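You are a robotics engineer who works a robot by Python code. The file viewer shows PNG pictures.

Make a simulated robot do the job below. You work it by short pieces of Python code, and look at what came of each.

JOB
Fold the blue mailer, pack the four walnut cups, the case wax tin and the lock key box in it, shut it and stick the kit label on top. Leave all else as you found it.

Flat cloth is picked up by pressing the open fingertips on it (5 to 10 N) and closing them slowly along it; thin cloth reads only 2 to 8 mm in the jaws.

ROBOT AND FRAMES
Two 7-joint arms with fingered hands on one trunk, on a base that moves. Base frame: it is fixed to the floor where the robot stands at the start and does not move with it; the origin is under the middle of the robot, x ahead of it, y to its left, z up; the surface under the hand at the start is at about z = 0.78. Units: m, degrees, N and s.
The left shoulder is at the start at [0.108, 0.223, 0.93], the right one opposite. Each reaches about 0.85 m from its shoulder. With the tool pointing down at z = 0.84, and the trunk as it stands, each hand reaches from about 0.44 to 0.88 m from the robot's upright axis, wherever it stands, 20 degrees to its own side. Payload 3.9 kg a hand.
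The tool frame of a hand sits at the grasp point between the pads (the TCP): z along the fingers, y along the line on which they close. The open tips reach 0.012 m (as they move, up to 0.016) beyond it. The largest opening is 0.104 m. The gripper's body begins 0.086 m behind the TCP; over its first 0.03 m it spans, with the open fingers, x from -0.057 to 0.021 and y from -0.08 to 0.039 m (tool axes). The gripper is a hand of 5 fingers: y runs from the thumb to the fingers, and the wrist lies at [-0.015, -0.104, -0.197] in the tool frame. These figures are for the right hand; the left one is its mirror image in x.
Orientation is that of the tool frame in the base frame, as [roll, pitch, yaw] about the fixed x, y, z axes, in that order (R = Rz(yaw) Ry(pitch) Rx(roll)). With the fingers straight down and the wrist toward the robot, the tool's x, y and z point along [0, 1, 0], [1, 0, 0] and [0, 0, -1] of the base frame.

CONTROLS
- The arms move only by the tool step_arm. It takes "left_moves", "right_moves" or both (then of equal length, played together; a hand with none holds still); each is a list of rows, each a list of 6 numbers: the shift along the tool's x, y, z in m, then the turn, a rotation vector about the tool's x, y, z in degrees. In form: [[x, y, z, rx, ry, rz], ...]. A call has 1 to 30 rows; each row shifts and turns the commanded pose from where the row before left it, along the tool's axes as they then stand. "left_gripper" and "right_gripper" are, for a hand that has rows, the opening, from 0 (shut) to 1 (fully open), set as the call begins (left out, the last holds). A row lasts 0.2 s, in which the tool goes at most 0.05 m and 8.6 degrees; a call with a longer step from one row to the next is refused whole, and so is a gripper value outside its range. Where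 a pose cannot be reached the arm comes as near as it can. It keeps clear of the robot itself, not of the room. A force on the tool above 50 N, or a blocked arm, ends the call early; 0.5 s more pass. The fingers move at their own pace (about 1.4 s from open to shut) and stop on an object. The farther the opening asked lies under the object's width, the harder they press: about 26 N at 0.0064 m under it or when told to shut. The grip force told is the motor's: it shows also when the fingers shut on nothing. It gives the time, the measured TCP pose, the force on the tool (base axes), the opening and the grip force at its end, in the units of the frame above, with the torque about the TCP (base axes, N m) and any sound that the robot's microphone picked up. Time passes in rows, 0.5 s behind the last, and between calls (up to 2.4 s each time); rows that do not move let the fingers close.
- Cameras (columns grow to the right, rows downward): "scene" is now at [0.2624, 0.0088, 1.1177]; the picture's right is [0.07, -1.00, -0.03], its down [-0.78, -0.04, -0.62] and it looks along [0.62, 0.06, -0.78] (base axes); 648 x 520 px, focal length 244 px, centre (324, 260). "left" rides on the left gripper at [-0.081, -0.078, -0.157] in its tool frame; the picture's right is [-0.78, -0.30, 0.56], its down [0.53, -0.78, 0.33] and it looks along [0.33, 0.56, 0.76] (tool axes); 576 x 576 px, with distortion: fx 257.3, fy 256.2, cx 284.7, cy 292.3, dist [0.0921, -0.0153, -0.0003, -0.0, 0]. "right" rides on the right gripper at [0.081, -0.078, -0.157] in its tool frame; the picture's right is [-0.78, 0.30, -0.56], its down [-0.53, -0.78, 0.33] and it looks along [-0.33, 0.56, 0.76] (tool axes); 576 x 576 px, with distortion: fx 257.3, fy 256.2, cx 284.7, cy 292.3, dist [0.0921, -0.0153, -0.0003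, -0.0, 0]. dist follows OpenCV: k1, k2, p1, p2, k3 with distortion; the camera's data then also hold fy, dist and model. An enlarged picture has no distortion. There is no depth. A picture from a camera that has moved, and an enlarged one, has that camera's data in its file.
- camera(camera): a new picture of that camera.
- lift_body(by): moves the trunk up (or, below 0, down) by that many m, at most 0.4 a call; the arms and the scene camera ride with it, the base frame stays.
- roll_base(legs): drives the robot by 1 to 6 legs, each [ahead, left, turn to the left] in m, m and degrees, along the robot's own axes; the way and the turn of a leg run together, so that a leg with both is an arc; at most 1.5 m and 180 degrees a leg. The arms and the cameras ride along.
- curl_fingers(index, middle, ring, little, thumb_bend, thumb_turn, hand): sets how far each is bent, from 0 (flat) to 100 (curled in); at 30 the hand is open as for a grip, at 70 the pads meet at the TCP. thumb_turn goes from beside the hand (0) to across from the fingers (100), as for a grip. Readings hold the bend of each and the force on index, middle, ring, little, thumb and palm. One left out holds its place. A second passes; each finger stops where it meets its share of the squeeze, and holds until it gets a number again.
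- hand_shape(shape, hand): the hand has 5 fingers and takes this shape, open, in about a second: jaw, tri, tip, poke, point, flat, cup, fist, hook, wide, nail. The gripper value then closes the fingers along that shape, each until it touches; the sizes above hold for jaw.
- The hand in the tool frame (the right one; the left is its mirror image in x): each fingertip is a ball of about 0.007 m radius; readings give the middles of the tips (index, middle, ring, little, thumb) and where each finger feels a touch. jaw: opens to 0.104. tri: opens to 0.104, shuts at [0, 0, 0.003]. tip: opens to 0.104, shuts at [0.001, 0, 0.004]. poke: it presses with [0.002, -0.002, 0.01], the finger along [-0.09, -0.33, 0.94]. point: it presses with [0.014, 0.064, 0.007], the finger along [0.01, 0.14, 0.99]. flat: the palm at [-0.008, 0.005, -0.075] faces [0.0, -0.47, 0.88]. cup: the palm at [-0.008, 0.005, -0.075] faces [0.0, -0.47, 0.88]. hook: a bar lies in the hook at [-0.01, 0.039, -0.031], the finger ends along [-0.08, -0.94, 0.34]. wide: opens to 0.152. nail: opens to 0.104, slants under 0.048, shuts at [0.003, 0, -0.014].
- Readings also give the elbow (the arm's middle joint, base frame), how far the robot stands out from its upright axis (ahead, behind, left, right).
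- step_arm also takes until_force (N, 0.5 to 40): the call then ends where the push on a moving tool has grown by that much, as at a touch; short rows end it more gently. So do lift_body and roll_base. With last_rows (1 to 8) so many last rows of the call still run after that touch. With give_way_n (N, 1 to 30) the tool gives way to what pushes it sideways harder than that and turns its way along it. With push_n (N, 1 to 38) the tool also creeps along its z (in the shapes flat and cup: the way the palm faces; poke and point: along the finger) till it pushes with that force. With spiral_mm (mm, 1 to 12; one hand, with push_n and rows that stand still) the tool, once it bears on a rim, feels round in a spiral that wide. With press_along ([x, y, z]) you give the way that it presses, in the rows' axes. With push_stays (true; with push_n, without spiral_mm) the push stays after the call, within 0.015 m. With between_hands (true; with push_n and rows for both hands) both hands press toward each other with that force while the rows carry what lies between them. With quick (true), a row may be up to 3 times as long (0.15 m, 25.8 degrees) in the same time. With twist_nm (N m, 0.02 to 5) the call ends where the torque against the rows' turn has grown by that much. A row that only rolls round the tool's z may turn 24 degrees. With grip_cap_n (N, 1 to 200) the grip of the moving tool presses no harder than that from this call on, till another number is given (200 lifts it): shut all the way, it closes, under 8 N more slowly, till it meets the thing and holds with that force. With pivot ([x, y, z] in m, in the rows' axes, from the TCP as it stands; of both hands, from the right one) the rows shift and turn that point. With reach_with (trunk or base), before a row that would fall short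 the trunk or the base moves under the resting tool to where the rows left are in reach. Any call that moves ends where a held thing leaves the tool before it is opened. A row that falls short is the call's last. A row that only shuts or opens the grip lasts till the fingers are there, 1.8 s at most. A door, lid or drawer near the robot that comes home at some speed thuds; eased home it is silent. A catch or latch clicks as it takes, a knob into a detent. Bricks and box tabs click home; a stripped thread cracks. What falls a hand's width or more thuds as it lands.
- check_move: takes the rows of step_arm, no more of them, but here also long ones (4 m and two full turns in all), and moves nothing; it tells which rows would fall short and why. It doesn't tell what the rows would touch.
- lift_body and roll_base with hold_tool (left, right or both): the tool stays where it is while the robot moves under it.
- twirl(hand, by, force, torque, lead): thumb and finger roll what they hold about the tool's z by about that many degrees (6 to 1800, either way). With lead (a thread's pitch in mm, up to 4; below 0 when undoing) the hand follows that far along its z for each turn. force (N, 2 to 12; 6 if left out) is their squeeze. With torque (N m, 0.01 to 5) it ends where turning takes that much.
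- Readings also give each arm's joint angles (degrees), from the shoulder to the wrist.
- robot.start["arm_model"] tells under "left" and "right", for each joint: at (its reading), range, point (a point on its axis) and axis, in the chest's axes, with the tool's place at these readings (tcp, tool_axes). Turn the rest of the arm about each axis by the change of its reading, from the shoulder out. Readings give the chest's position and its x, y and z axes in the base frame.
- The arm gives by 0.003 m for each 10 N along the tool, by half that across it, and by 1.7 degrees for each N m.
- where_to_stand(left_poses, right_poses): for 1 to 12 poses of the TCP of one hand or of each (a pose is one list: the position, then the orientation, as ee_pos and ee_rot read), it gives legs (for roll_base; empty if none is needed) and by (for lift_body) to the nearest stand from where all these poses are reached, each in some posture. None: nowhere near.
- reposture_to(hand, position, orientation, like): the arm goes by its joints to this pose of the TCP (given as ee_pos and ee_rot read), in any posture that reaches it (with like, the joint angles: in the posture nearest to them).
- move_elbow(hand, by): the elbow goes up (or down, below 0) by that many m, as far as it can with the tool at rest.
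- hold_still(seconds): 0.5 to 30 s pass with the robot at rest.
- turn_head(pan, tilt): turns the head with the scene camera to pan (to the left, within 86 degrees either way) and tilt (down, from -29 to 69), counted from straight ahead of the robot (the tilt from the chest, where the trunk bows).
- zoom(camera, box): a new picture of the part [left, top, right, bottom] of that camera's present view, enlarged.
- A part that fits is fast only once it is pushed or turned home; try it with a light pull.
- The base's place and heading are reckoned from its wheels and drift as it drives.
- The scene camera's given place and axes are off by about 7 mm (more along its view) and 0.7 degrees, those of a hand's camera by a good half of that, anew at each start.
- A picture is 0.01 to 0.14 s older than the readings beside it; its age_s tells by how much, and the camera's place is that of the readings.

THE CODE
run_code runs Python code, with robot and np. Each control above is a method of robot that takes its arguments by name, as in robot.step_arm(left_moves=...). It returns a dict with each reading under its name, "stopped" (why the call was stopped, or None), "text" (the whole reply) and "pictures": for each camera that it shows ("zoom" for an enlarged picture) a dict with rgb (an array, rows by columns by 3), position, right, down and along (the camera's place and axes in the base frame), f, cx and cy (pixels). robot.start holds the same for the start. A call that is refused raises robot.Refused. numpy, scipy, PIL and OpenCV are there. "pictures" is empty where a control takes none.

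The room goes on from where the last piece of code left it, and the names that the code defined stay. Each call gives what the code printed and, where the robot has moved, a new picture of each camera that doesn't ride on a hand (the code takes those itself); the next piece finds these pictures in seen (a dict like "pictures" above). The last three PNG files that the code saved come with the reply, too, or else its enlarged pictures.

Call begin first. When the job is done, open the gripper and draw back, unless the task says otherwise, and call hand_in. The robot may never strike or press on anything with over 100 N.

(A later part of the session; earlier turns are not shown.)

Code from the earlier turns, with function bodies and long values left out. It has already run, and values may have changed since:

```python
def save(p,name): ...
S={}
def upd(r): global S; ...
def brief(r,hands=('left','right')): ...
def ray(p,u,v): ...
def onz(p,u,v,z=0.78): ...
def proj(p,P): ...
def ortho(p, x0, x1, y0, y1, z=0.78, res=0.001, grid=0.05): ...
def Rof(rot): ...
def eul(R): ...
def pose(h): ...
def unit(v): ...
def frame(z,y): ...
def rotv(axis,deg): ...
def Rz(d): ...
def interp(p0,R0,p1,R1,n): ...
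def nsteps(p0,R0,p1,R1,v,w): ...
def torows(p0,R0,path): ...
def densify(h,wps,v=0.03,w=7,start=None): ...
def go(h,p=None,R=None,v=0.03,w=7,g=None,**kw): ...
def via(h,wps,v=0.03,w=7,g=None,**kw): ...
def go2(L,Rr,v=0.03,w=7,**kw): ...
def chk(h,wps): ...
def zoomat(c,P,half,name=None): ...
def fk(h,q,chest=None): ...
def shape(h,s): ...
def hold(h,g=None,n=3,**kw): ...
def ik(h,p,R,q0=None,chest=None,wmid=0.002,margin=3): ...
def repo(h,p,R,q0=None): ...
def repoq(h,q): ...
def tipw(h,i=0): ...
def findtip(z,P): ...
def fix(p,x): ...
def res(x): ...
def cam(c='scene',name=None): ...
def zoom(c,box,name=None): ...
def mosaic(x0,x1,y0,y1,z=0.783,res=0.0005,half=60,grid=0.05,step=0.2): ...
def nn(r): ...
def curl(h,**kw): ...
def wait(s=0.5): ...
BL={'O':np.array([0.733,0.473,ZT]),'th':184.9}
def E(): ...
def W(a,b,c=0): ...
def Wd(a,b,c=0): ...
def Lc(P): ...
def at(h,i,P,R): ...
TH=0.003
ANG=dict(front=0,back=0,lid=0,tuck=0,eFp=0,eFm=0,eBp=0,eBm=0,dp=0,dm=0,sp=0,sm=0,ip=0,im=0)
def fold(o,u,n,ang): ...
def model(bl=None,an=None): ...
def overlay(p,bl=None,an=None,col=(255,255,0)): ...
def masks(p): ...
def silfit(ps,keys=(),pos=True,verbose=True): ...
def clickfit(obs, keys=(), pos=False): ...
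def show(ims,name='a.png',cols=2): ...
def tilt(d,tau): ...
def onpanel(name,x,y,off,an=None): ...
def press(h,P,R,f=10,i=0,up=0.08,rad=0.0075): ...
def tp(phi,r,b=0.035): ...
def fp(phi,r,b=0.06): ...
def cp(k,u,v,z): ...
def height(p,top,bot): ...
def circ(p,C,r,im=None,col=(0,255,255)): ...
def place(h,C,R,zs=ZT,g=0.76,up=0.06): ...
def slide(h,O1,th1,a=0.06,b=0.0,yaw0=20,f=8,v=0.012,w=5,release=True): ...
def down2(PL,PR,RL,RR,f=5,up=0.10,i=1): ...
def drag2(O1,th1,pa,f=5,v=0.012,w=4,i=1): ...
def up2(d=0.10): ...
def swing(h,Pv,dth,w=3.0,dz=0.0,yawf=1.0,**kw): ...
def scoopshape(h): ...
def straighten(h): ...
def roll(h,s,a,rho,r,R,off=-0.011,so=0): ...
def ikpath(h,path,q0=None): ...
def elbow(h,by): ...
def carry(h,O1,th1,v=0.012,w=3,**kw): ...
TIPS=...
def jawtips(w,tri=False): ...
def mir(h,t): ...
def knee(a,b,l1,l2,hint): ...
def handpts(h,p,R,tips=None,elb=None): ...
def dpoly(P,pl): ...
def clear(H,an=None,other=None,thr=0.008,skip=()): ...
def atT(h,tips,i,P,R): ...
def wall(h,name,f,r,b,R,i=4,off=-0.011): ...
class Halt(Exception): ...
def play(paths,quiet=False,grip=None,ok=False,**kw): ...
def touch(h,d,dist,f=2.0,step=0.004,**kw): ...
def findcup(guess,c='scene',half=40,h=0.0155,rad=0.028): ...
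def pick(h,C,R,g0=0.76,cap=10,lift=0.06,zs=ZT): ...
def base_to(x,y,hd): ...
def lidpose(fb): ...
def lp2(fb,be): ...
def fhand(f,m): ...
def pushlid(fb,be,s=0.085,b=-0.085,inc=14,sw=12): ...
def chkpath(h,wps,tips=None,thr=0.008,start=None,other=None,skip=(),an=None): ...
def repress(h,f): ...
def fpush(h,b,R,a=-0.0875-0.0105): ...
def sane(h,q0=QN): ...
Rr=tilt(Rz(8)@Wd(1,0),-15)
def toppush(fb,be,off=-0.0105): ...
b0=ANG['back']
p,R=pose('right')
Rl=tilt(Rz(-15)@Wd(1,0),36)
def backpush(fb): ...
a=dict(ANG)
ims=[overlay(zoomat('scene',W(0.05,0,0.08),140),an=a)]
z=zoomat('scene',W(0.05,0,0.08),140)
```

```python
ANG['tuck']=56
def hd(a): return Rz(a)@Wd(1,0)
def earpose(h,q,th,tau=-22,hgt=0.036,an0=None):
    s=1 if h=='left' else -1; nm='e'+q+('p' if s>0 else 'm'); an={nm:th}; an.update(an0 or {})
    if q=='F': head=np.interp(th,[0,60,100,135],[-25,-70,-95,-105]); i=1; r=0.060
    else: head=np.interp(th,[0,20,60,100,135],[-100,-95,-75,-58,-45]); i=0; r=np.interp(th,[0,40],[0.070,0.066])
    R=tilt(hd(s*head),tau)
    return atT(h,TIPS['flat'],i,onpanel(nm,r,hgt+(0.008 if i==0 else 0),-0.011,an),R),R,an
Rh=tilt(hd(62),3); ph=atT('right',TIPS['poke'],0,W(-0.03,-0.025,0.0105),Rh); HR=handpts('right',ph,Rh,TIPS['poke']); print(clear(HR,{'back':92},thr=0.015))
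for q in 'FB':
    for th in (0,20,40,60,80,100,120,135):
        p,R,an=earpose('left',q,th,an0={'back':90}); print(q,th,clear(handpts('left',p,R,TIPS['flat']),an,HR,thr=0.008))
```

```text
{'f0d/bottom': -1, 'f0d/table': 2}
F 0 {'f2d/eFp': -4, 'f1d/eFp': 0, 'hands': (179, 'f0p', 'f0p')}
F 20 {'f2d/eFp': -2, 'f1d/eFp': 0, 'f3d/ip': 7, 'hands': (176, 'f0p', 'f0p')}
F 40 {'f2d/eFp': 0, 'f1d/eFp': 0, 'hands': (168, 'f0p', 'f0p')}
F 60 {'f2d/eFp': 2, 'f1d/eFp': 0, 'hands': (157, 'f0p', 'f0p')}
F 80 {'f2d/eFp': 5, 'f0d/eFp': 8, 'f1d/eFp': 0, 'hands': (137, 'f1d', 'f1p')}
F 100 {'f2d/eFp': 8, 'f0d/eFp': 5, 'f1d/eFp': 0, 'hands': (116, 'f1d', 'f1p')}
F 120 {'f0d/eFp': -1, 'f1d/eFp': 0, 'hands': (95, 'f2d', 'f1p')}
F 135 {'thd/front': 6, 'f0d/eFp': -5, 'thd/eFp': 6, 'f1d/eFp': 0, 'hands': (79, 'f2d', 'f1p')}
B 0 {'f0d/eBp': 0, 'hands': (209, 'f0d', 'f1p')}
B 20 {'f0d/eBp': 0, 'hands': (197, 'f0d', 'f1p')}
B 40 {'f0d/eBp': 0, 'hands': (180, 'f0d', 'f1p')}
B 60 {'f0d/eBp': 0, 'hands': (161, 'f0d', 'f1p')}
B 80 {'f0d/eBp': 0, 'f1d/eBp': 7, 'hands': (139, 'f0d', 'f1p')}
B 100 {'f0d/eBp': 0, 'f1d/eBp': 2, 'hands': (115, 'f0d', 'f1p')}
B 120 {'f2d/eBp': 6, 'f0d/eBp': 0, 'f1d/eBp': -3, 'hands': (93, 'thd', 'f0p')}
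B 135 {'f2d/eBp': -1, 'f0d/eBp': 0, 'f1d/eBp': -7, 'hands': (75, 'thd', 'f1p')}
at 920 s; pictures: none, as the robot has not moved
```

```python
def other(h): return 'right' if h=='left' else 'left'
def pin(h,a,b,f=11,head=55,tau=-22):
    s=1 if h=='left' else -1; R=tilt(hd(-s*head),tau)
    go(h,at(h,1,W(a-0.03,b+s*0.06,0.135),R),R,quiet=True)
    press(h,W(a,b,TH),R,f,i=1,up=0.10); print(S[h+'_joint angles'])
def foldear(h,q,end=130,an0=None):
    s=1 if h=='left' else -1
    p,R,_=earpose(h,q,0,an0=an0); n=Wd(-1,0) if q=='F' else Wd(1,0)
    ap=[(p+n*0.014+Wd(0,s*0.03,0.09),R),(p+n*0.014,R)]
    print('approach',chkpath(h,ap))
    via(h,ap,quiet=True,v=0.025,until_force=5); print(S[h+'_joint angles'])
    for ths in ((0,10,20,30,40,50,60),(70,80,90,100,110,120,end)):
        via(h,[earpose(h,q,t,an0=an0)[:2] for t in ths],v=0.008,w=5,until_force=5)
    z=zoomat('scene',W(0,s*0.1,0.03),70)
    via(h,[earpose(h,q,t,an0=an0)[:2] for t in (115,100,85,70)],v=0.012,w=6,quiet=True)
    p,R=pose(h); via(h,[(p+Wd(0,s*0.01,0.07),R),(p+Wd(-0.06,s*0.10,0.10),tilt(hd(-s*50),-10))],quiet=True)
    print(S[h+'_joint angles'])
    return z
go('right',[0.40,0.25,1.05],tilt(hd(45),-15),quiet=True); sane('right')
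pin('right',-0.025,-0.015)
z0=foldear('left','F')
ANG['eFp']=90
z=zoomat('scene',W(0,0.1,0.03),70); show([z0,overlay(z)])
```

```text
right [94.6, 59.8, -66.5, 99.8, 95.6, -91.5, -2.9]
right t=927.0 pos=[0.4394, 0.4283, 0.8269] err=[ 1.2  3.  21.5]mm 1.6deg F=[0.3, 0.9, 6.6] w=0.0 ff=[0.0, 0.0, 0.0, 0.1, 6.6, 0.0] touch=[None, None, None, None, [0.036, 0.0545, -0.0435]]
  NOTE: ["stopped in row 2 (right hand): the force on the tool changed by as much as was asked; the commanded pose now lies on the row's line, as far along as the tool got"]
press right [-0.0188 -0.0075  0.0312] [-0.1, -0.5, 9.6] [0.0, 0.0, 0.0, 0.0, 11.2, 0.1]
[75.2, 33.0, -79.3, 89.2, 75.8, -71.2, 0.6]
approach {}
[48.5, 50.7, -48.7, 121.3, 60.3, -93.2, 30.1]
left t=944.6 pos=[0.4494, 0.7808, 0.838] err=[-3.5  0.3 -2.1]mm 0.1deg F=[0.3, 0.1, -0.5] w=0.0962 ff=[0.0, 0.9, 0.0, 0.0, 0.0, 0.1] touch=[None, [0.0143, 0.1148, -0.0189], None, None, None]
left t=950.0 pos=[0.5194, 0.7188, 0.8385] err=[ 1.1  0.3 -1.5]mm 0.6deg F=[0.8, 1.7, 0.0] w=0.0962 ff=[0.0, 0.8, 0.1, 0.0, 0.1, 0.1] touch=[None, [0.0062, 0.1152, -0.0189], None, None, None]
[56.6, 64.4, -37.7, 100.0, 87.7, -84.4, -22.8]
at 955 s; pictures: scene, a.png
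```

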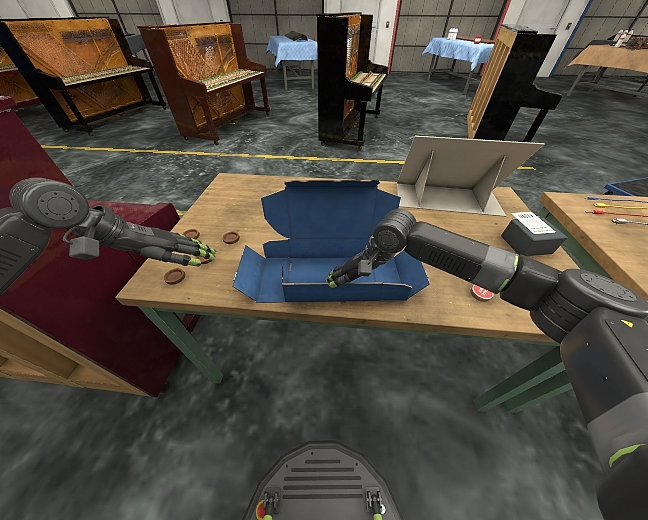

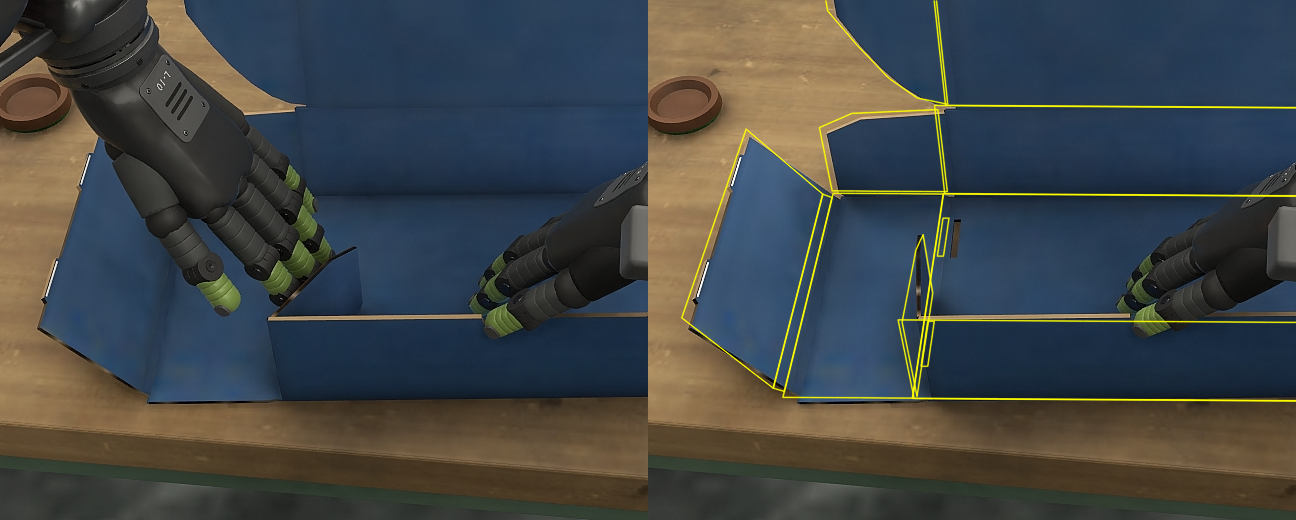

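```python
p,R=pose('right'); via('right',[(p+[0,0,0.10],R),(p+[-0.04,-0.2,0.13],R)],v=0.02,quiet=True)
def refit(keys=(),half=140):
    z=zoomat('scene',W(0.03,0,0.08),half); silfit([z],keys); return z
z=refit(['back']); z2=zoomat('scene',W(-0.03,0.1,0.03),50)
def pinpose(h,a,b,head=72,tau=-22):
    s=1 if h=='left' else -1; R=tilt(hd(-s*head),tau); return at(h,1,W(a,b,0.0105),R),R
print(clear(handpts('right',*pinpose('right',0.005,-0.01)),{'back':92},thr=0.02))
show([overlay(z),overlay(z2),z2])
```

```text
O [0.5347 0.5048 0.78  ] th 360.17 {'back': np.float64(85.5)}
{'f2d/bottom': 6, 'f0d/bottom': 7, 'f1d/bottom': -1, 'wrist/tuck': 19, 'f2d/table': 9, 'f0d/table': 10, 'f1d/table': 2}
at 959 s; pictures: scene, a.png
```

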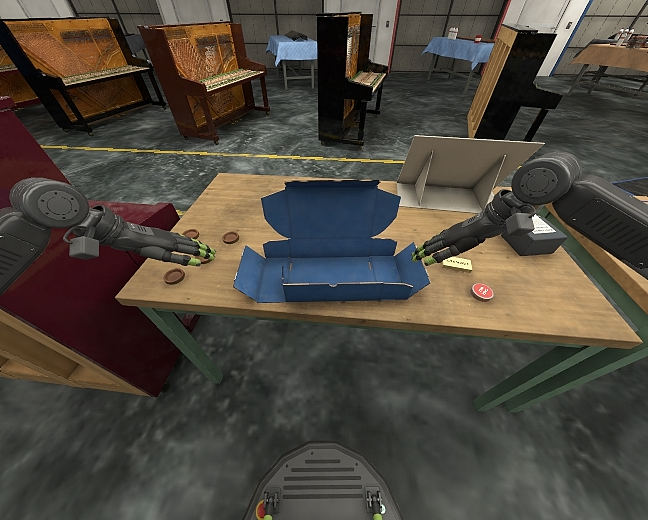

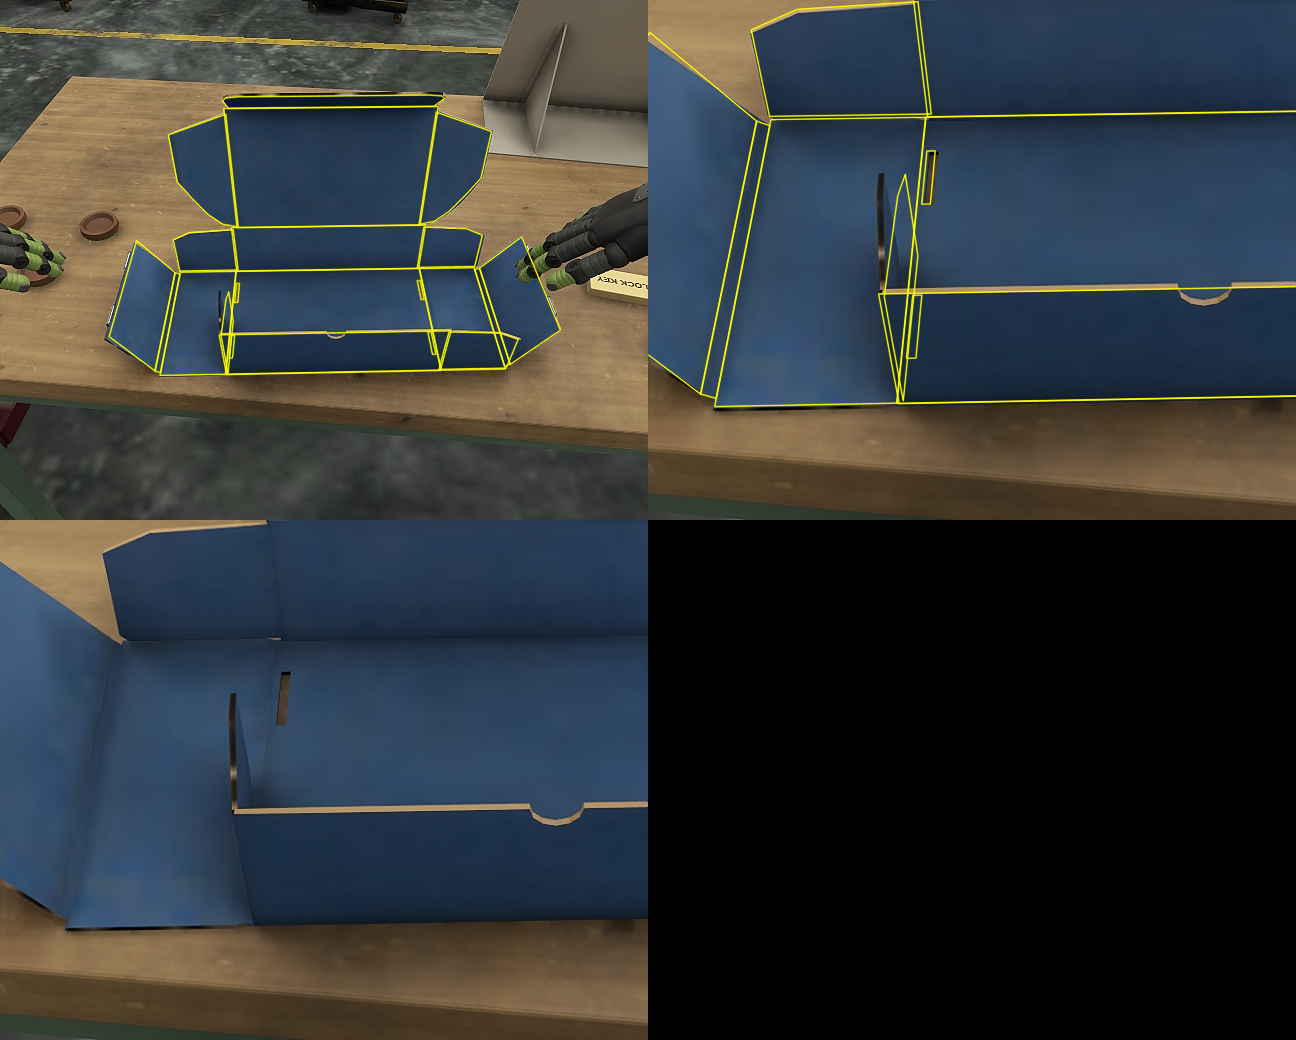

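```python
clickfit([(z2,'eFp',2,(236,174))],['eFp'])
def pin(h,a,b,f=11,head=72,tau=-22):
    s=1 if h=='left' else -1; p,R=pinpose(h,a,b,head,tau)
    wp=[(p+Wd(-0.035,s*0.07,0.125),R),(p+Wd(-0.01,s*0.02,0.09),R),(p+[0,0,0.007],R)]
    c=chkpath(h,wp,thr=0.005,skip=('f1d',)); 
    if c: print('pin path',c)
    via(h,wp,quiet=True,v=0.025); touch(h,[0,0,-1],0.015,2.0,0.002,quiet=True); repress(h,f); print(np.round(Lc(tipw(h,1)),4),S[h+'_finger forces'],S[h+'_joint angles'])
def unpin(h):
    s=1 if h=='left' else -1; p,R=pose(h); via(h,[(p+Wd(-0.01,s*0.02,0.09),R),(p+Wd(-0.06,s*0.22,0.13),tilt(hd(-s*50),-10))],v=0.025,quiet=True)
def foldear(h,q,end=130,an0=None,start=0):
    s=1 if h=='left' else -1; nm='e'+q+('p' if s>0 else 'm')
    p,R,_=earpose(h,q,start,an0=an0); a=dict(ANG); a[nm]=start; n=-model(None,a)[1][nm][3]
    ap=[(p+n*0.014+Wd(0,s*0.03,0.09),R),(p+n*0.014,R)]
    print('approach',chkpath(h,ap))
    via(h,ap,quiet=True,v=0.025,until_force=5); print(S[h+'_joint angles'])
    via(h,[earpose(h,q,t,an0=an0)[:2] for t in list(range(start,end,10))+[end]],v=0.008,w=5,until_force=5)
    z=zoomat('scene',W(0,s*0.1,0.03),70)
    via(h,[earpose(h,q,t,an0=an0)[:2] for t in (115,100,85,72)],v=0.012,w=6,quiet=True)
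    p,R=pose(h); via(h,[(p+Wd(0,s*0.02,0.07),R),(p+Wd(-0.06,s*0.10,0.10),tilt(hd(-s*50),-10))],quiet=True)
    print(S[h+'_joint angles']); ANG[nm]=90
    return z
pin('right',0.0,-0.015)
z0=foldear('left','F',end=133,start=68)
z=zoomat('scene',W(-0.03,0.1,0.03),50); show([z0,overlay(z)])
```

```text
O [0.5347 0.5048 0.78  ] th 360.17 {'eFp': 83.6} res [0. 1.]
right t=964.1 pos=[0.4944, 0.3935, 0.8098] err=[-1.1 -1.4  6.4]mm 0.2deg F=[0.3, 0.0, 1.7] w=0.0 ff=[0.0, 1.6, 0.0, 0.0, 0.1, 0.0] touch=[None, [-0.0105, 0.109, -0.0137], None, None, None]
  NOTE: ["stopped in row 7 (right hand): the force on the tool changed by as much as was asked; the commanded pose now lies on the row's line, as far along as the tool got"]
[-0.1, -1.4, 8.8]
[ 0.0049 -0.009   0.0099] [0.0, 9.3, 0.0, 0.0, 0.1, 0.0] [74.9, 27.3, -77.5, 70.1, 81.5, -72.9, -32.7]
approach {}
[62.2, 39.5, -52.6, 83.9, 73.5, -90.4, -39.3]
left t=978.4 pos=[0.5145, 0.7048, 0.8391] err=[-0.2  0.1 -0.9]mm 0.1deg F=[2.0, 1.8, -0.3] w=0.0001 ff=[1.8, 0.0, 0.0, 0.1, 0.0, 0.0] touch=[[-0.0156, 0.1037, -0.023], None, None, None, None]
[55.0, 62.9, -36.3, 102.2, 85.8, -85.2, -19.1]
at 983 s; pictures: scene, a.png
```

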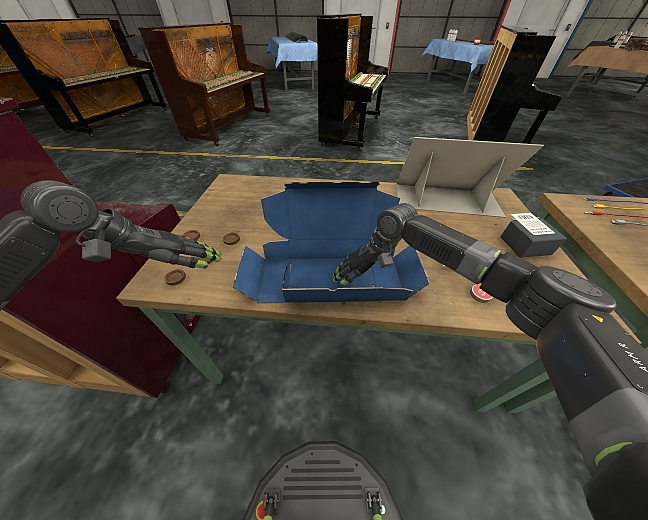

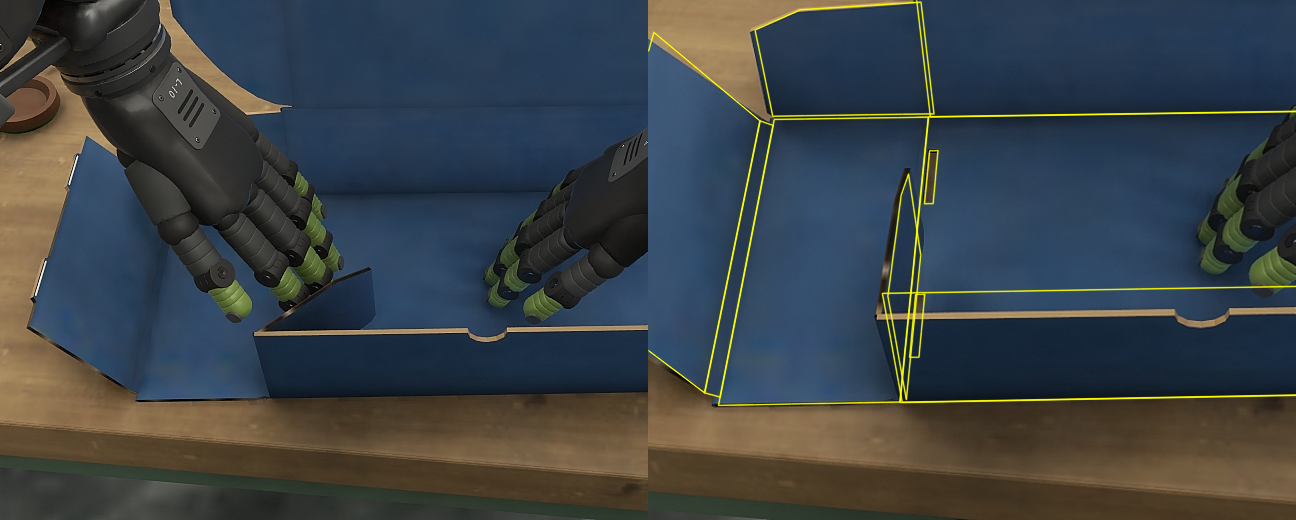

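```python
clickfit([(z,'front',3,(232,316))],['front']); clickfit([(z,'eFp',2,(261,170))],['eFp'])
unpin('right')
z=refit(['back'])
pin('left',0.0,0.015)
z0=foldear('right','F',end=133,an0={'front':84})
z=zoomat('scene',W(-0.03,-0.1,0.03),50); show([z0,overlay(z)])
```

```text
O [0.5347 0.5048 0.78  ] th 360.17 {'front': 214.3} res [576.  18.]
O [0.5347 0.5048 0.78  ] th 360.17 {'eFp': -88.4} res [ 1. 17.]
O [0.5343 0.504  0.78  ] th 360.23 {'back': np.float64(86.5)}
left t=992.1 pos=[0.493, 0.6145, 0.8111] err=[0.  0.3 5.4]mm 0.6deg F=[-0.4, 0.7, 1.3] w=0.0962 ff=[0.1, 1.2, 0.0, 0.1, 0.1, 0.1] touch=[None, [0.0109, 0.108, -0.0141], None, None, None]
  NOTE: ["stopped in row 7 (left hand): the force on the tool changed by as much as was asked; the commanded pose now lies on the row's line, as far along as the tool got"]
[-2.5, 4.4, 10.8]
[0.0028 0.0123 0.0077] [0.1, 11.7, 0.0, 0.1, 0.0, 0.0] [65.7, 17.1, -59.9, 68.7, 64.9, -82.7, -29.0]
approach {}
right t=1003.0 pos=[0.3435, 0.2758, 0.8696] err=[ 2.7 -4.4 18.6]mm 0.6deg F=[0.1, -0.4, 0.9] w=0.0 ff=[1.0, 0.5, 0.1, 0.0, 0.0, 0.0] touch=[[0.0099, 0.1043, -0.0246], [-0.0074, 0.0996, -0.0194], None, None, None]
  NOTE: ["stopped in row 9 (right hand): the force on the tool changed by as much as was asked; the commanded pose now lies on the row's line, as far along as the tool got"]
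Traceback (most recent call last):
  File "code85", line 6, in <module>
    z0=foldear('right','F',end=133,an0={'front':84})
  File "code84", line 16, in foldear
    via(h,ap,quiet=True,v=0.025,until_force=5); print(S[h+'_joint angles'])
    ~~~^^^^^^^^^^^^^^^^^^^^^^^^^^^^^^^^^^^^^^^
  File "code7", line 50, in via
    return play({h:densify(h,wps,v,w)},grip=None if g is None else {h:g},**kw)
  File "code50", line 11, in play
    if bad: raise Halt(str(r['stopped']))
            ^^^^^^^^^^^^^^^^^^^^^^^^^^^^^
Halt: stopped in row 9 (right hand): the force on the tool changed by as much as was asked; the commanded pose now lies on the row's line, as far along as the tool got
at 1003 s; pictures: scene, 792_zoom.png
```

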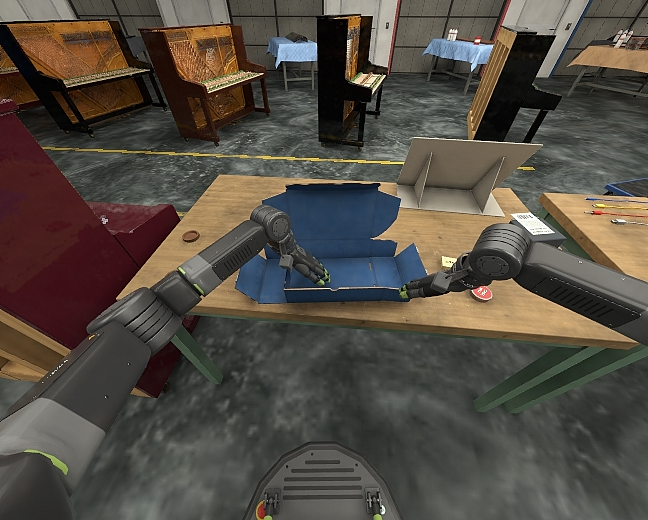

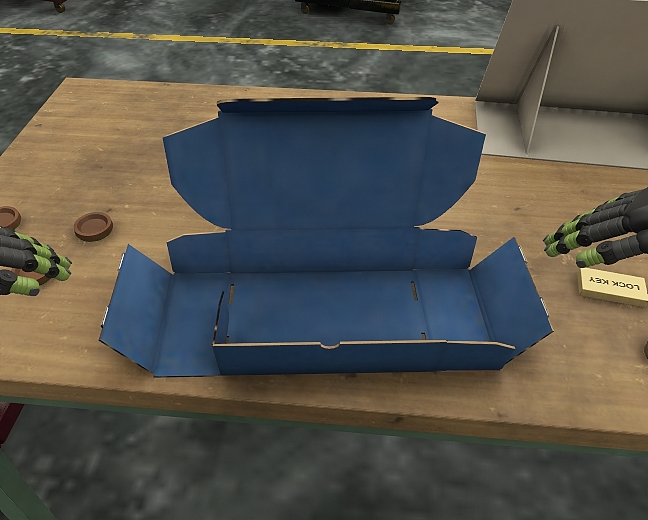

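```python
ANG.update(front=80,eFp=91)
go('right',pose('right')[0]+[-0.02,0,0.05],v=0.015,quiet=True)
z=zoomat('scene',W(-0.03,0,0.03),100); show([z,overlay(z)])
```

```text
at 1005 s; pictures: scene, a.png
```

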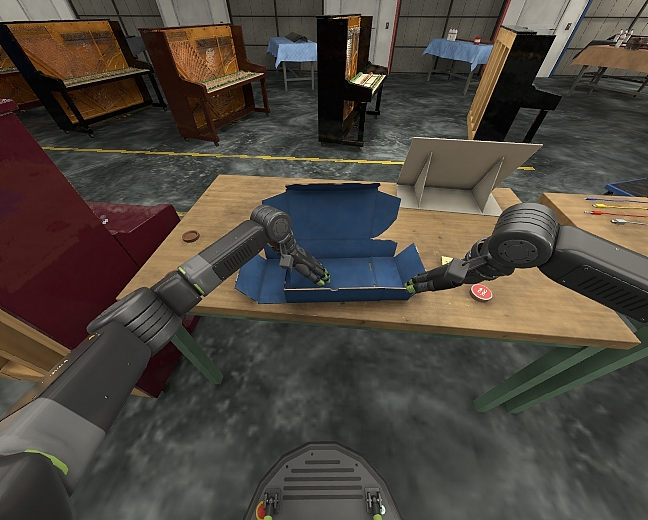

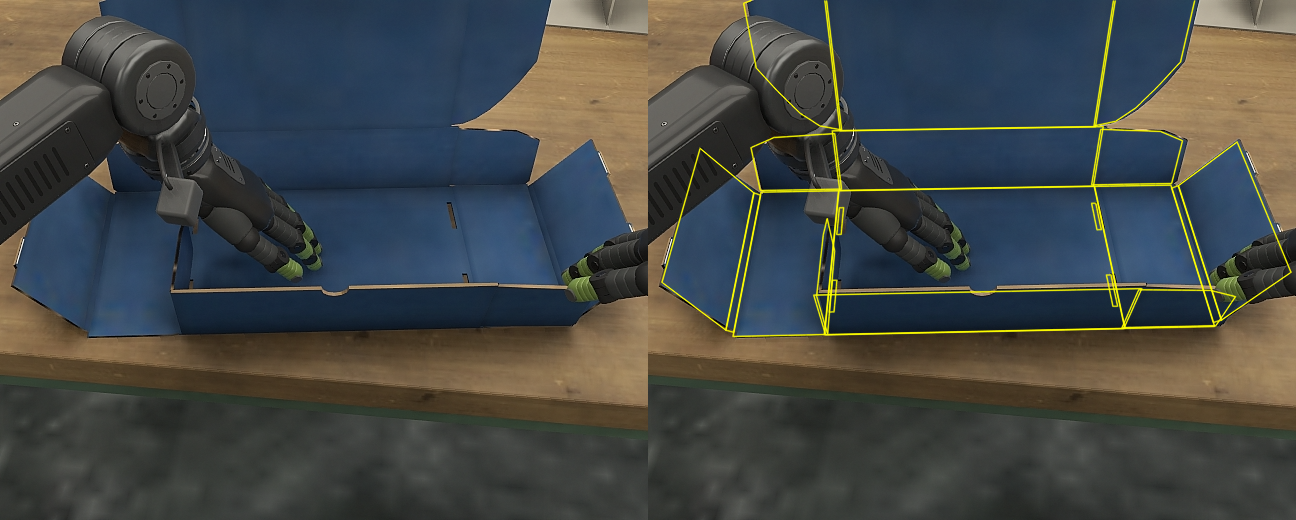

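```python
ANG['front']=82; BL['O']+=Wd(0,-0.002)
z0=foldear('right','F',end=133)
z=zoomat('scene',W(-0.03,-0.1,0.03),50); show([z0,overlay(z)])
```

```text
approach {}
[67.6, 65.7, -75.2, 121.6, 68.5, -74.7, 29.7]
right t=1021.3 pos=[0.5146, 0.302, 0.8464] err=[ 5.   0.  -1.2]mm 0.3deg F=[0.6, -1.5, 0.1] w=0.0961 ff=[1.8, 0.0, 0.1, 0.1, 0.0, 0.0] touch=[[0.0162, 0.1037, -0.0226], None, None, None, None]
[75.4, 72.3, -63.0, 93.1, 99.2, -76.6, -32.2]
at 1026 s; pictures: scene, a.png
```

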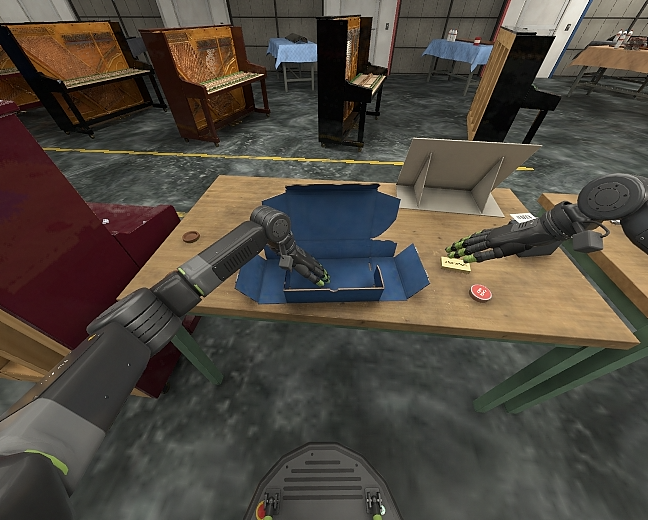

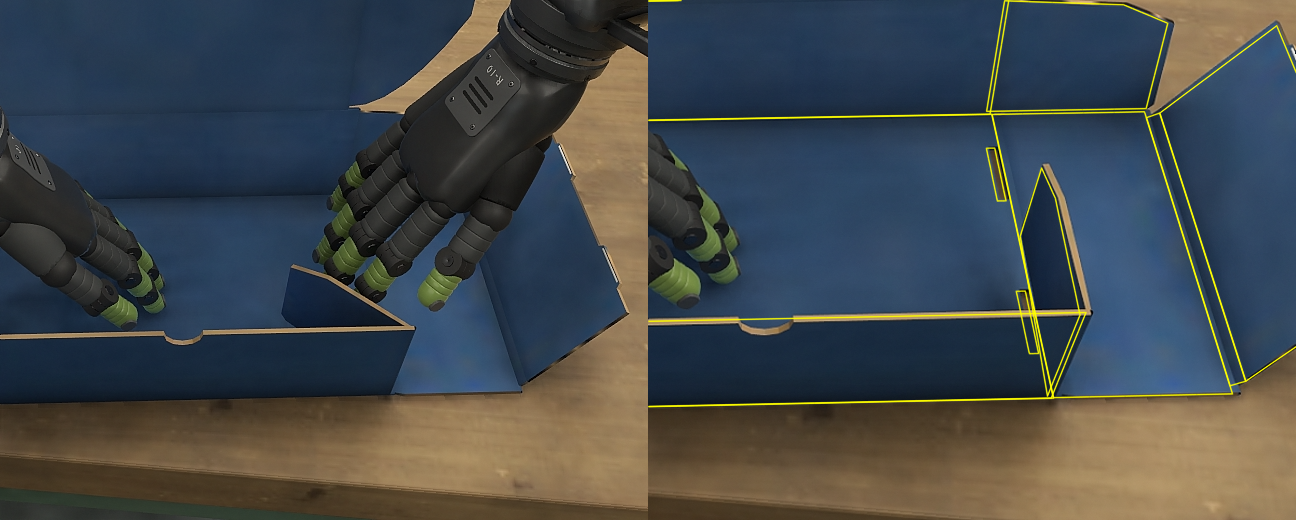

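```python
unpin('left')
base_to(0.07,0.51,0); upd(robot.turn_head(pan=0,tilt=48))
z=refit(['back'],170)
ikpath('right',[earpose('right','B',t)[:2] for t in (0,60,127)])
pin('left',-0.002,0.015)
z0=foldear('right','B',end=128,an0={'back':88})
z=zoomat('scene',W(0.03,-0.1,0.03),70); show([z0,overlay(z)])
```

```text
base [0.0732, 0.5105, -0.9] None
O [0.5317 0.509  0.78  ] th 359.56 {'back': np.float64(86.7)}
[0.659 0.215 0.84 ] [ 83.  30. -81.  46.  96. -84. -85.] 0.0 0.0 elbow [0.38 0.13 1.09]
[0.554 0.24  0.843] [ 79.  49. -82.  89.  90. -75. -38.] 0.0 0.0 elbow [0.31 0.04 1.09]
[0.504 0.331 0.844] [ 80.  46. -86. 106.  76. -73.  12.] 0.0 0.0 elbow [0.33 0.06 1.08]
pin path {'f2d/dp': 3}
left t=1037.1 pos=[0.4861, 0.6221, 0.8111] err=[1.8 0.5 9.8]mm 0.3deg F=[0.8, 0.6, -0.1] w=0.0962 ff=[0.1, 1.6, 0.1, 0.0, 0.0, 0.0] touch=[None, [0.0108, 0.1084, -0.0137], None, None, None]
  NOTE: ["stopped in row 6 (left hand): the force on the tool changed by as much as was asked; the commanded pose now lies on the row's line, as far along as the tool got"]
[-1.3, 3.4, 10.3]
[-0.0031  0.0143  0.0082] [0.0, 10.4, 0.0, 0.0, 0.1, 0.0] [53.0, 35.2, -58.6, 106.7, 63.1, -86.4, -12.4]
approach {}
[80.1, 26.3, -72.7, 40.5, 88.7, -87.2, -88.4]
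right t=1054.0 pos=[0.6091, 0.2163, 0.8408] err=[ 106.1 -115.9   -1.8]mm 40.7deg F=[2.8, -1.0, -1.2] w=0.0 ff=[3.0, 0.1, 0.0, 0.0, 0.0, 0.0] touch=[[0.0171, 0.1016, -0.0228], None, None, None, None]
  NOTE: ["stopped in row 13 (right hand): the force on the tool changed by as much as was asked; the commanded pose now lies on the row's line, as far along as the tool got"]
Traceback (most recent call last):
  File "code88", line 7, in <module>
    z0=foldear('right','B',end=128,an0={'back':88})
  File "code84", line 17, in foldear
    via(h,[earpose(h,q,t,an0=an0)[:2] for t in list(range(start,end,10))+[end]],v=0.008,w=5,until_force=5)
    ~~~^^^^^^^^^^^^^^^^^^^^^^^^^^^^^^^^^^^^^^^^^^^^^^^^^^^^^^^^^^^^^^^^^^^^^^^^^^^^^^^^^^^^^^^^^^^^^^^^^^^
  File "code7", line 50, in via
    return play({h:densify(h,wps,v,w)},grip=None if g is None else {h:g},**kw)
  File "code50", line 11, in play
    if bad: raise Halt(str(r['stopped']))
            ^^^^^^^^^^^^^^^^^^^^^^^^^^^^^
Halt: stopped in row 13 (right hand): the force on the tool changed by as much as was asked; the commanded pose now lies on the row's line, as far along as the tool got
at 1054 s; pictures: scene, 816_zoom.png
```

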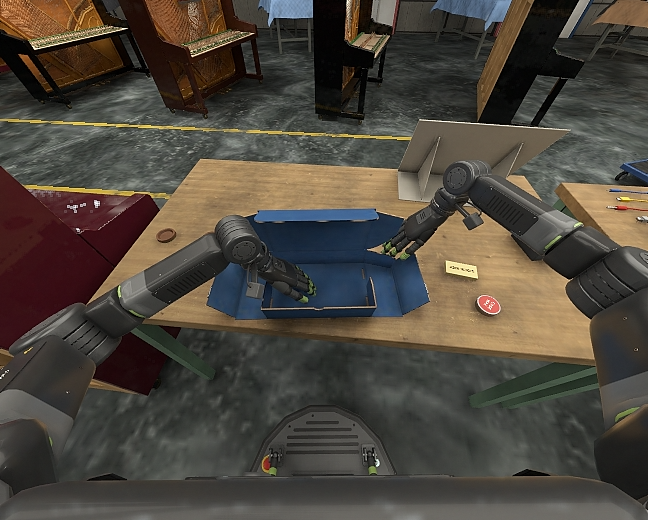

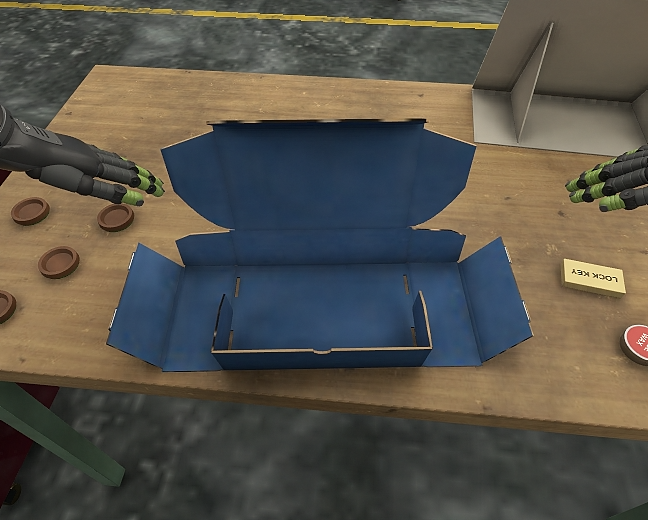

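```python
r=wait(0.5); print(r['right_wrist_force'],r['right_finger forces'],r['left_wrist_force'],r['left_finger forces'],Lc(tipw('right',0)))
z=zoomat('scene',W(0.06,-0.16,0.03),54); z1=zoomat('scene',W(0.03,0,0.08),150); rc=cam('right'); lc=cam('left')
show([z,z1,rc,lc])
```

```text
[3.1, -0.7, -0.5] [3.0, 0.1, 0.1, 0.0, 0.1, 0.0] [-1.3, 1.7, 11.4] [0.0, 11.0, 0.0, 0.0, 0.0, 0.0] [ 0.07035888 -0.19020027  0.0500181 ]
at 1055 s; pictures: scene, a.png
```

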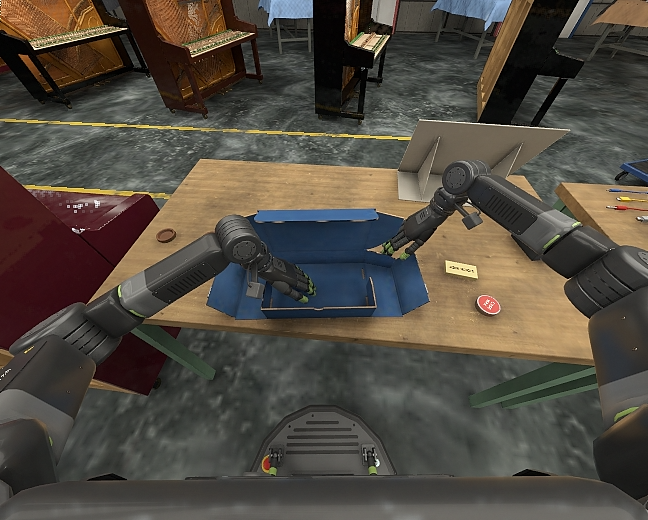

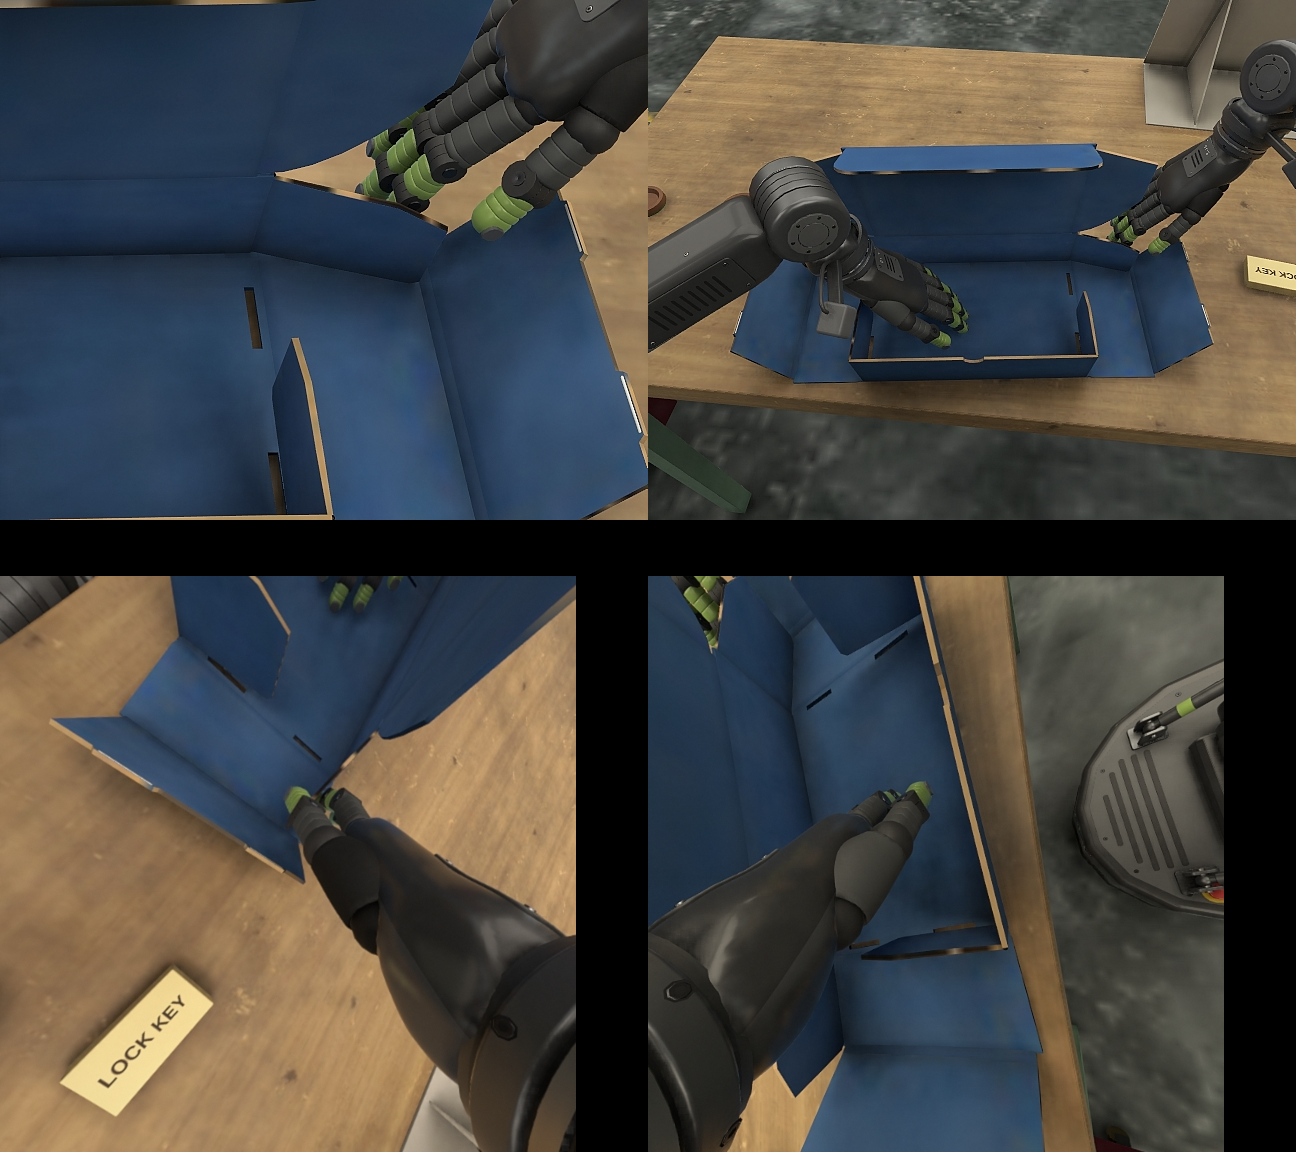

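```python
p,R,_=earpose('right','B',-8,an0={'back':86}); go('right',p,R,v=0.008,quiet=True)
z=zoomat('scene',W(0.03,0,0.08),150); ANG['back']=100; silfit([z],['back','eBm']); show([overlay(z)])
for a,b,head,tau in ((0.028,-0.02,90,-8),(0.03,-0.02,85,-8),(0.034,-0.02,80,-12),(0.03,-0.03,90,-14)):
    p,R=pinpose('left',a,b,head,tau); print(a,b,head,tau,clear(handpts('left',p,R),{'back':89,'eBm':0},thr=0.015,skip=('f0d','f1d','f2d'))); ikpath('left',[(p,R)])
```

```text
O [0.5318 0.5075 0.78  ] th 359.5 {'back': np.float64(95.9), 'eBm': np.float64(5.2)}
0.028 -0.02 90 -8 {'f3d/back': 8, 'f3p/back': 12, 'f3p/lid': 13, 'wrist/dp': 12}
[0.55  0.594 0.787] [ 65.  34. -74.  86.  87. -67. -44.] 0.0 0.0 elbow [0.36 0.89 1.01]
0.03 -0.02 85 -8 {'f3d/back': 9, 'f3p/back': 13}
[0.542 0.593 0.787] [ 64.  35. -73.  90.  83. -65. -37.] 0.0 0.0 elbow [0.35 0.9  1.01]
0.034 -0.02 80 -12 {'f3d/back': 7, 'f3p/back': 12, 'f3d/lid': 15, 'f3p/lid': 14}
[0.537 0.591 0.795] [ 67.  35. -77.  93.  79. -66. -26.] 0.0 0.0 elbow [0.36 0.9  1.02]
0.03 -0.03 90 -14 {'f3d/back': 6, 'f3p/back': 10, 'palm/lid': 13, 'f3d/lid': 12, 'f3p/lid': 11, 'wrist/lid': 11, 'wrist/dp': 11, 'wrist/tuck': -2}
[0.551 0.584 0.798] [ 71.  30. -79.  86.  85. -69. -38.] 0.0 0.0 elbow [0.38 0.87 1.04]
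at 1057 s; pictures: scene, a.png
```

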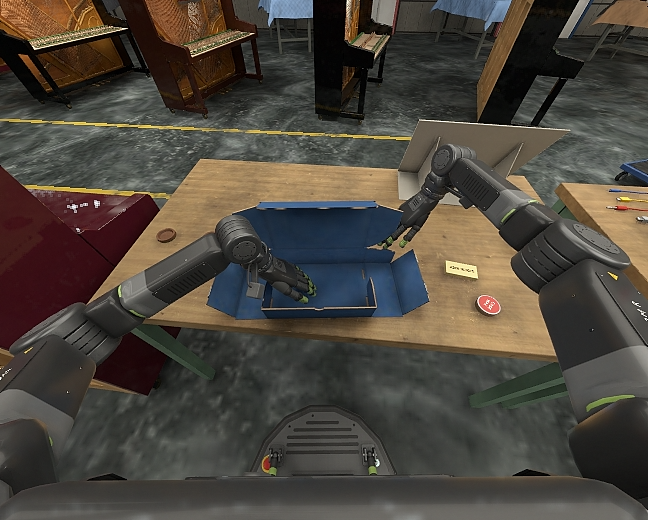

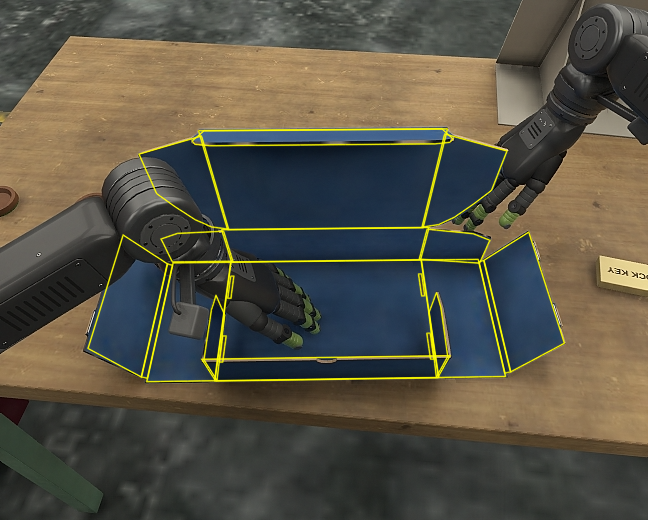

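```python
def cornerpin(h,f=11):
    s=1 if h=='left' else -1
    p,R=pinpose(h,0.043,s*0.005,85,-9); p1,R1=pinpose(h,0.005,s*0.005,85,-9)
    via(h,[(p1+[0,0,0.012],R1),(p+[0,0,0.007],R)],v=0.008,quiet=True,until_force=5)
    touch(h,[0,0,-1],0.015,2.0,0.002,quiet=True); repress(h,f); print(np.round(Lc(tipw(h,1)),4),S[h+'_finger forces'])
go('left',pose('left')[0]+[0,0,0.014],v=0.007,quiet=True)
cornerpin('left')
z=zoomat('scene',W(0.03,0,0.08),150); ANG['back']=88; silfit([z],['back']); ims=[overlay(z)]
an0={'back':ANG['back']}
via('right',[earpose('right','B',t,hgt=0.022,an0=an0)[:2] for t in (-8,0,10,20,30,40,50)],v=0.008,w=5,until_force=4)
ims.append(zoomat('scene',W(0.05,-0.12,0.03),70)); show(ims)
```

```text
left t=1063.9 pos=[0.5542, 0.618, 0.7855] err=[-2.4  1.1  4.9]mm 0.6deg F=[-0.2, 1.0, 1.7] w=0.0962 ff=[0.0, 1.9, 0.0, 0.0, 0.0, 0.0] touch=[None, [0.0098, 0.1076, -0.0139], None, None, None]
  NOTE: ["stopped in row 8 (left hand): the force on the tool changed by as much as was asked; the commanded pose now lies on the row's line, as far along as the tool got"]
[-0.6, 2.7, 10.1]
[0.042  0.0008 0.0068] [0.1, 10.2, 0.0, 0.0, 0.0, 0.1]
O [0.5372 0.5086 0.78  ] th 358.82 {'back': np.float64(90.9)}
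right t=1070.3 pos=[0.5994, 0.2198, 0.8258] err=[ 29.7 -10.1  -0.1]mm 7.0deg F=[1.8, -1.3, -1.0] w=0.0961 ff=[1.5, 0.0, 0.0, 0.1, 0.0, 0.0] touch=[[0.0174, 0.1029, -0.0235], None, None, None, None]
  NOTE: ["stopped in row 16 (right hand): the force on the tool changed by as much as was asked; the commanded pose now lies on the row's line, as far along as the tool got"]
Traceback (most recent call last):
  File "code91", line 11, in <module>
    via('right',[earpose('right','B',t,hgt=0.022,an0=an0)[:2] for t in (-8,0,10,20,30,40,50)],v=0.008,w=5,until_force=4)
    ~~~^^^^^^^^^^^^^^^^^^^^^^^^^^^^^^^^^^^^^^^^^^^^^^^^^^^^^^^^^^^^^^^^^^^^^^^^^^^^^^^^^^^^^^^^^^^^^^^^^^^^^^^^^^^^^^^^^
  File "code7", line 50, in via
    return play({h:densify(h,wps,v,w)},grip=None if g is None else {h:g},**kw)
  File "code50", line 11, in play
    if bad: raise Halt(str(r['stopped']))
            ^^^^^^^^^^^^^^^^^^^^^^^^^^^^^
Halt: stopped in row 16 (right hand): the force on the tool changed by as much as was asked; the commanded pose now lies on the row's line, as far along as the tool got
at 1070 s; pictures: scene, 840_zoom.png
```

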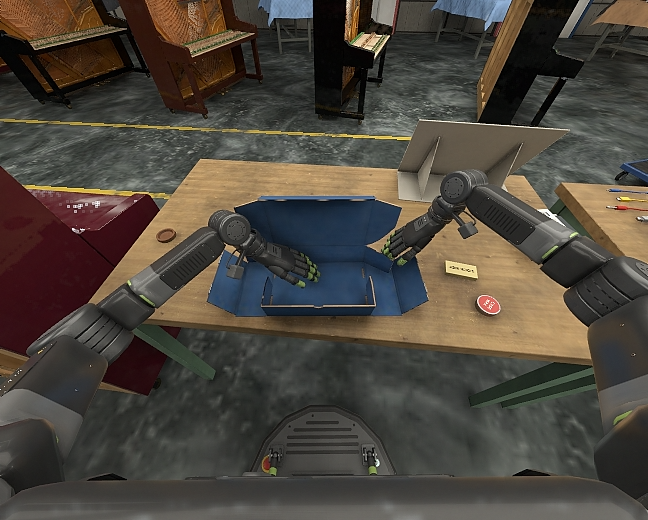

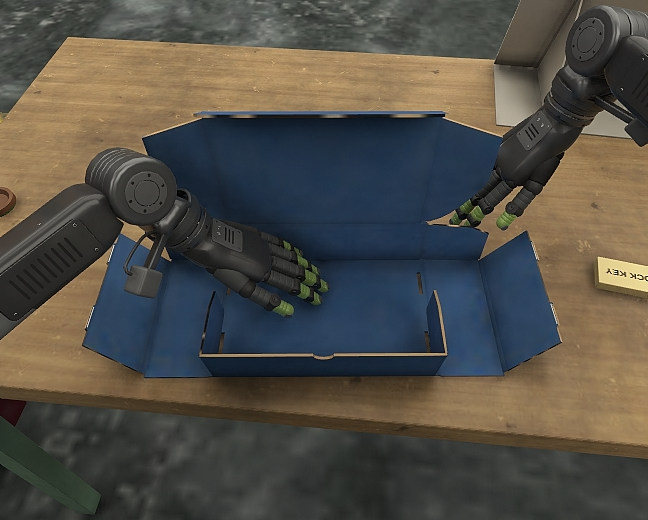

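```python
ims=[zoomat('scene',W(0.05,-0.12,0.03),70)]
for ts in ((36,42),(50,58),(68,78)):
    via('right',[earpose('right','B',t,hgt=0.022,an0=an0)[:2] for t in ts],v=0.008,w=5,until_force=7)
    ims.append(zoomat('scene',W(0.05,-0.12,0.03),70))
    if max(S['right_finger forces'])>4: break
show(ims)
```

```text
right t=1071.4 pos=[0.5842, 0.2242, 0.8264] err=[0.2 0.3 0.4]mm 0.7deg F=[2.3, -1.1, 0.0] w=0.0 ff=[2.1, 0.0, 0.0, 0.0, 0.1, 0.0] touch=[[0.016, 0.1051, -0.024], None, None, None, None]
right t=1073.2 pos=[0.5554, 0.2366, 0.825] err=[-0.9 -0.7 -0.8]mm 0.2deg F=[1.4, -1.5, 0.2] w=0.0 ff=[1.5, 0.1, 0.0, 0.0, 0.1, 0.0] touch=[[0.0176, 0.1037, -0.0247], None, None, None, None]
right t=1075.1 pos=[0.5294, 0.2609, 0.826] err=[-0.6  0.3  0.4]mm 0.4deg F=[0.3, 0.3, 0.2] w=0.0 ff=[0.6, 0.1, 0.0, 0.0, 0.0, 0.0] touch=[[0.0188, 0.1041, -0.0253], None, None, None, None]
at 1075 s; pictures: scene, a.png
```

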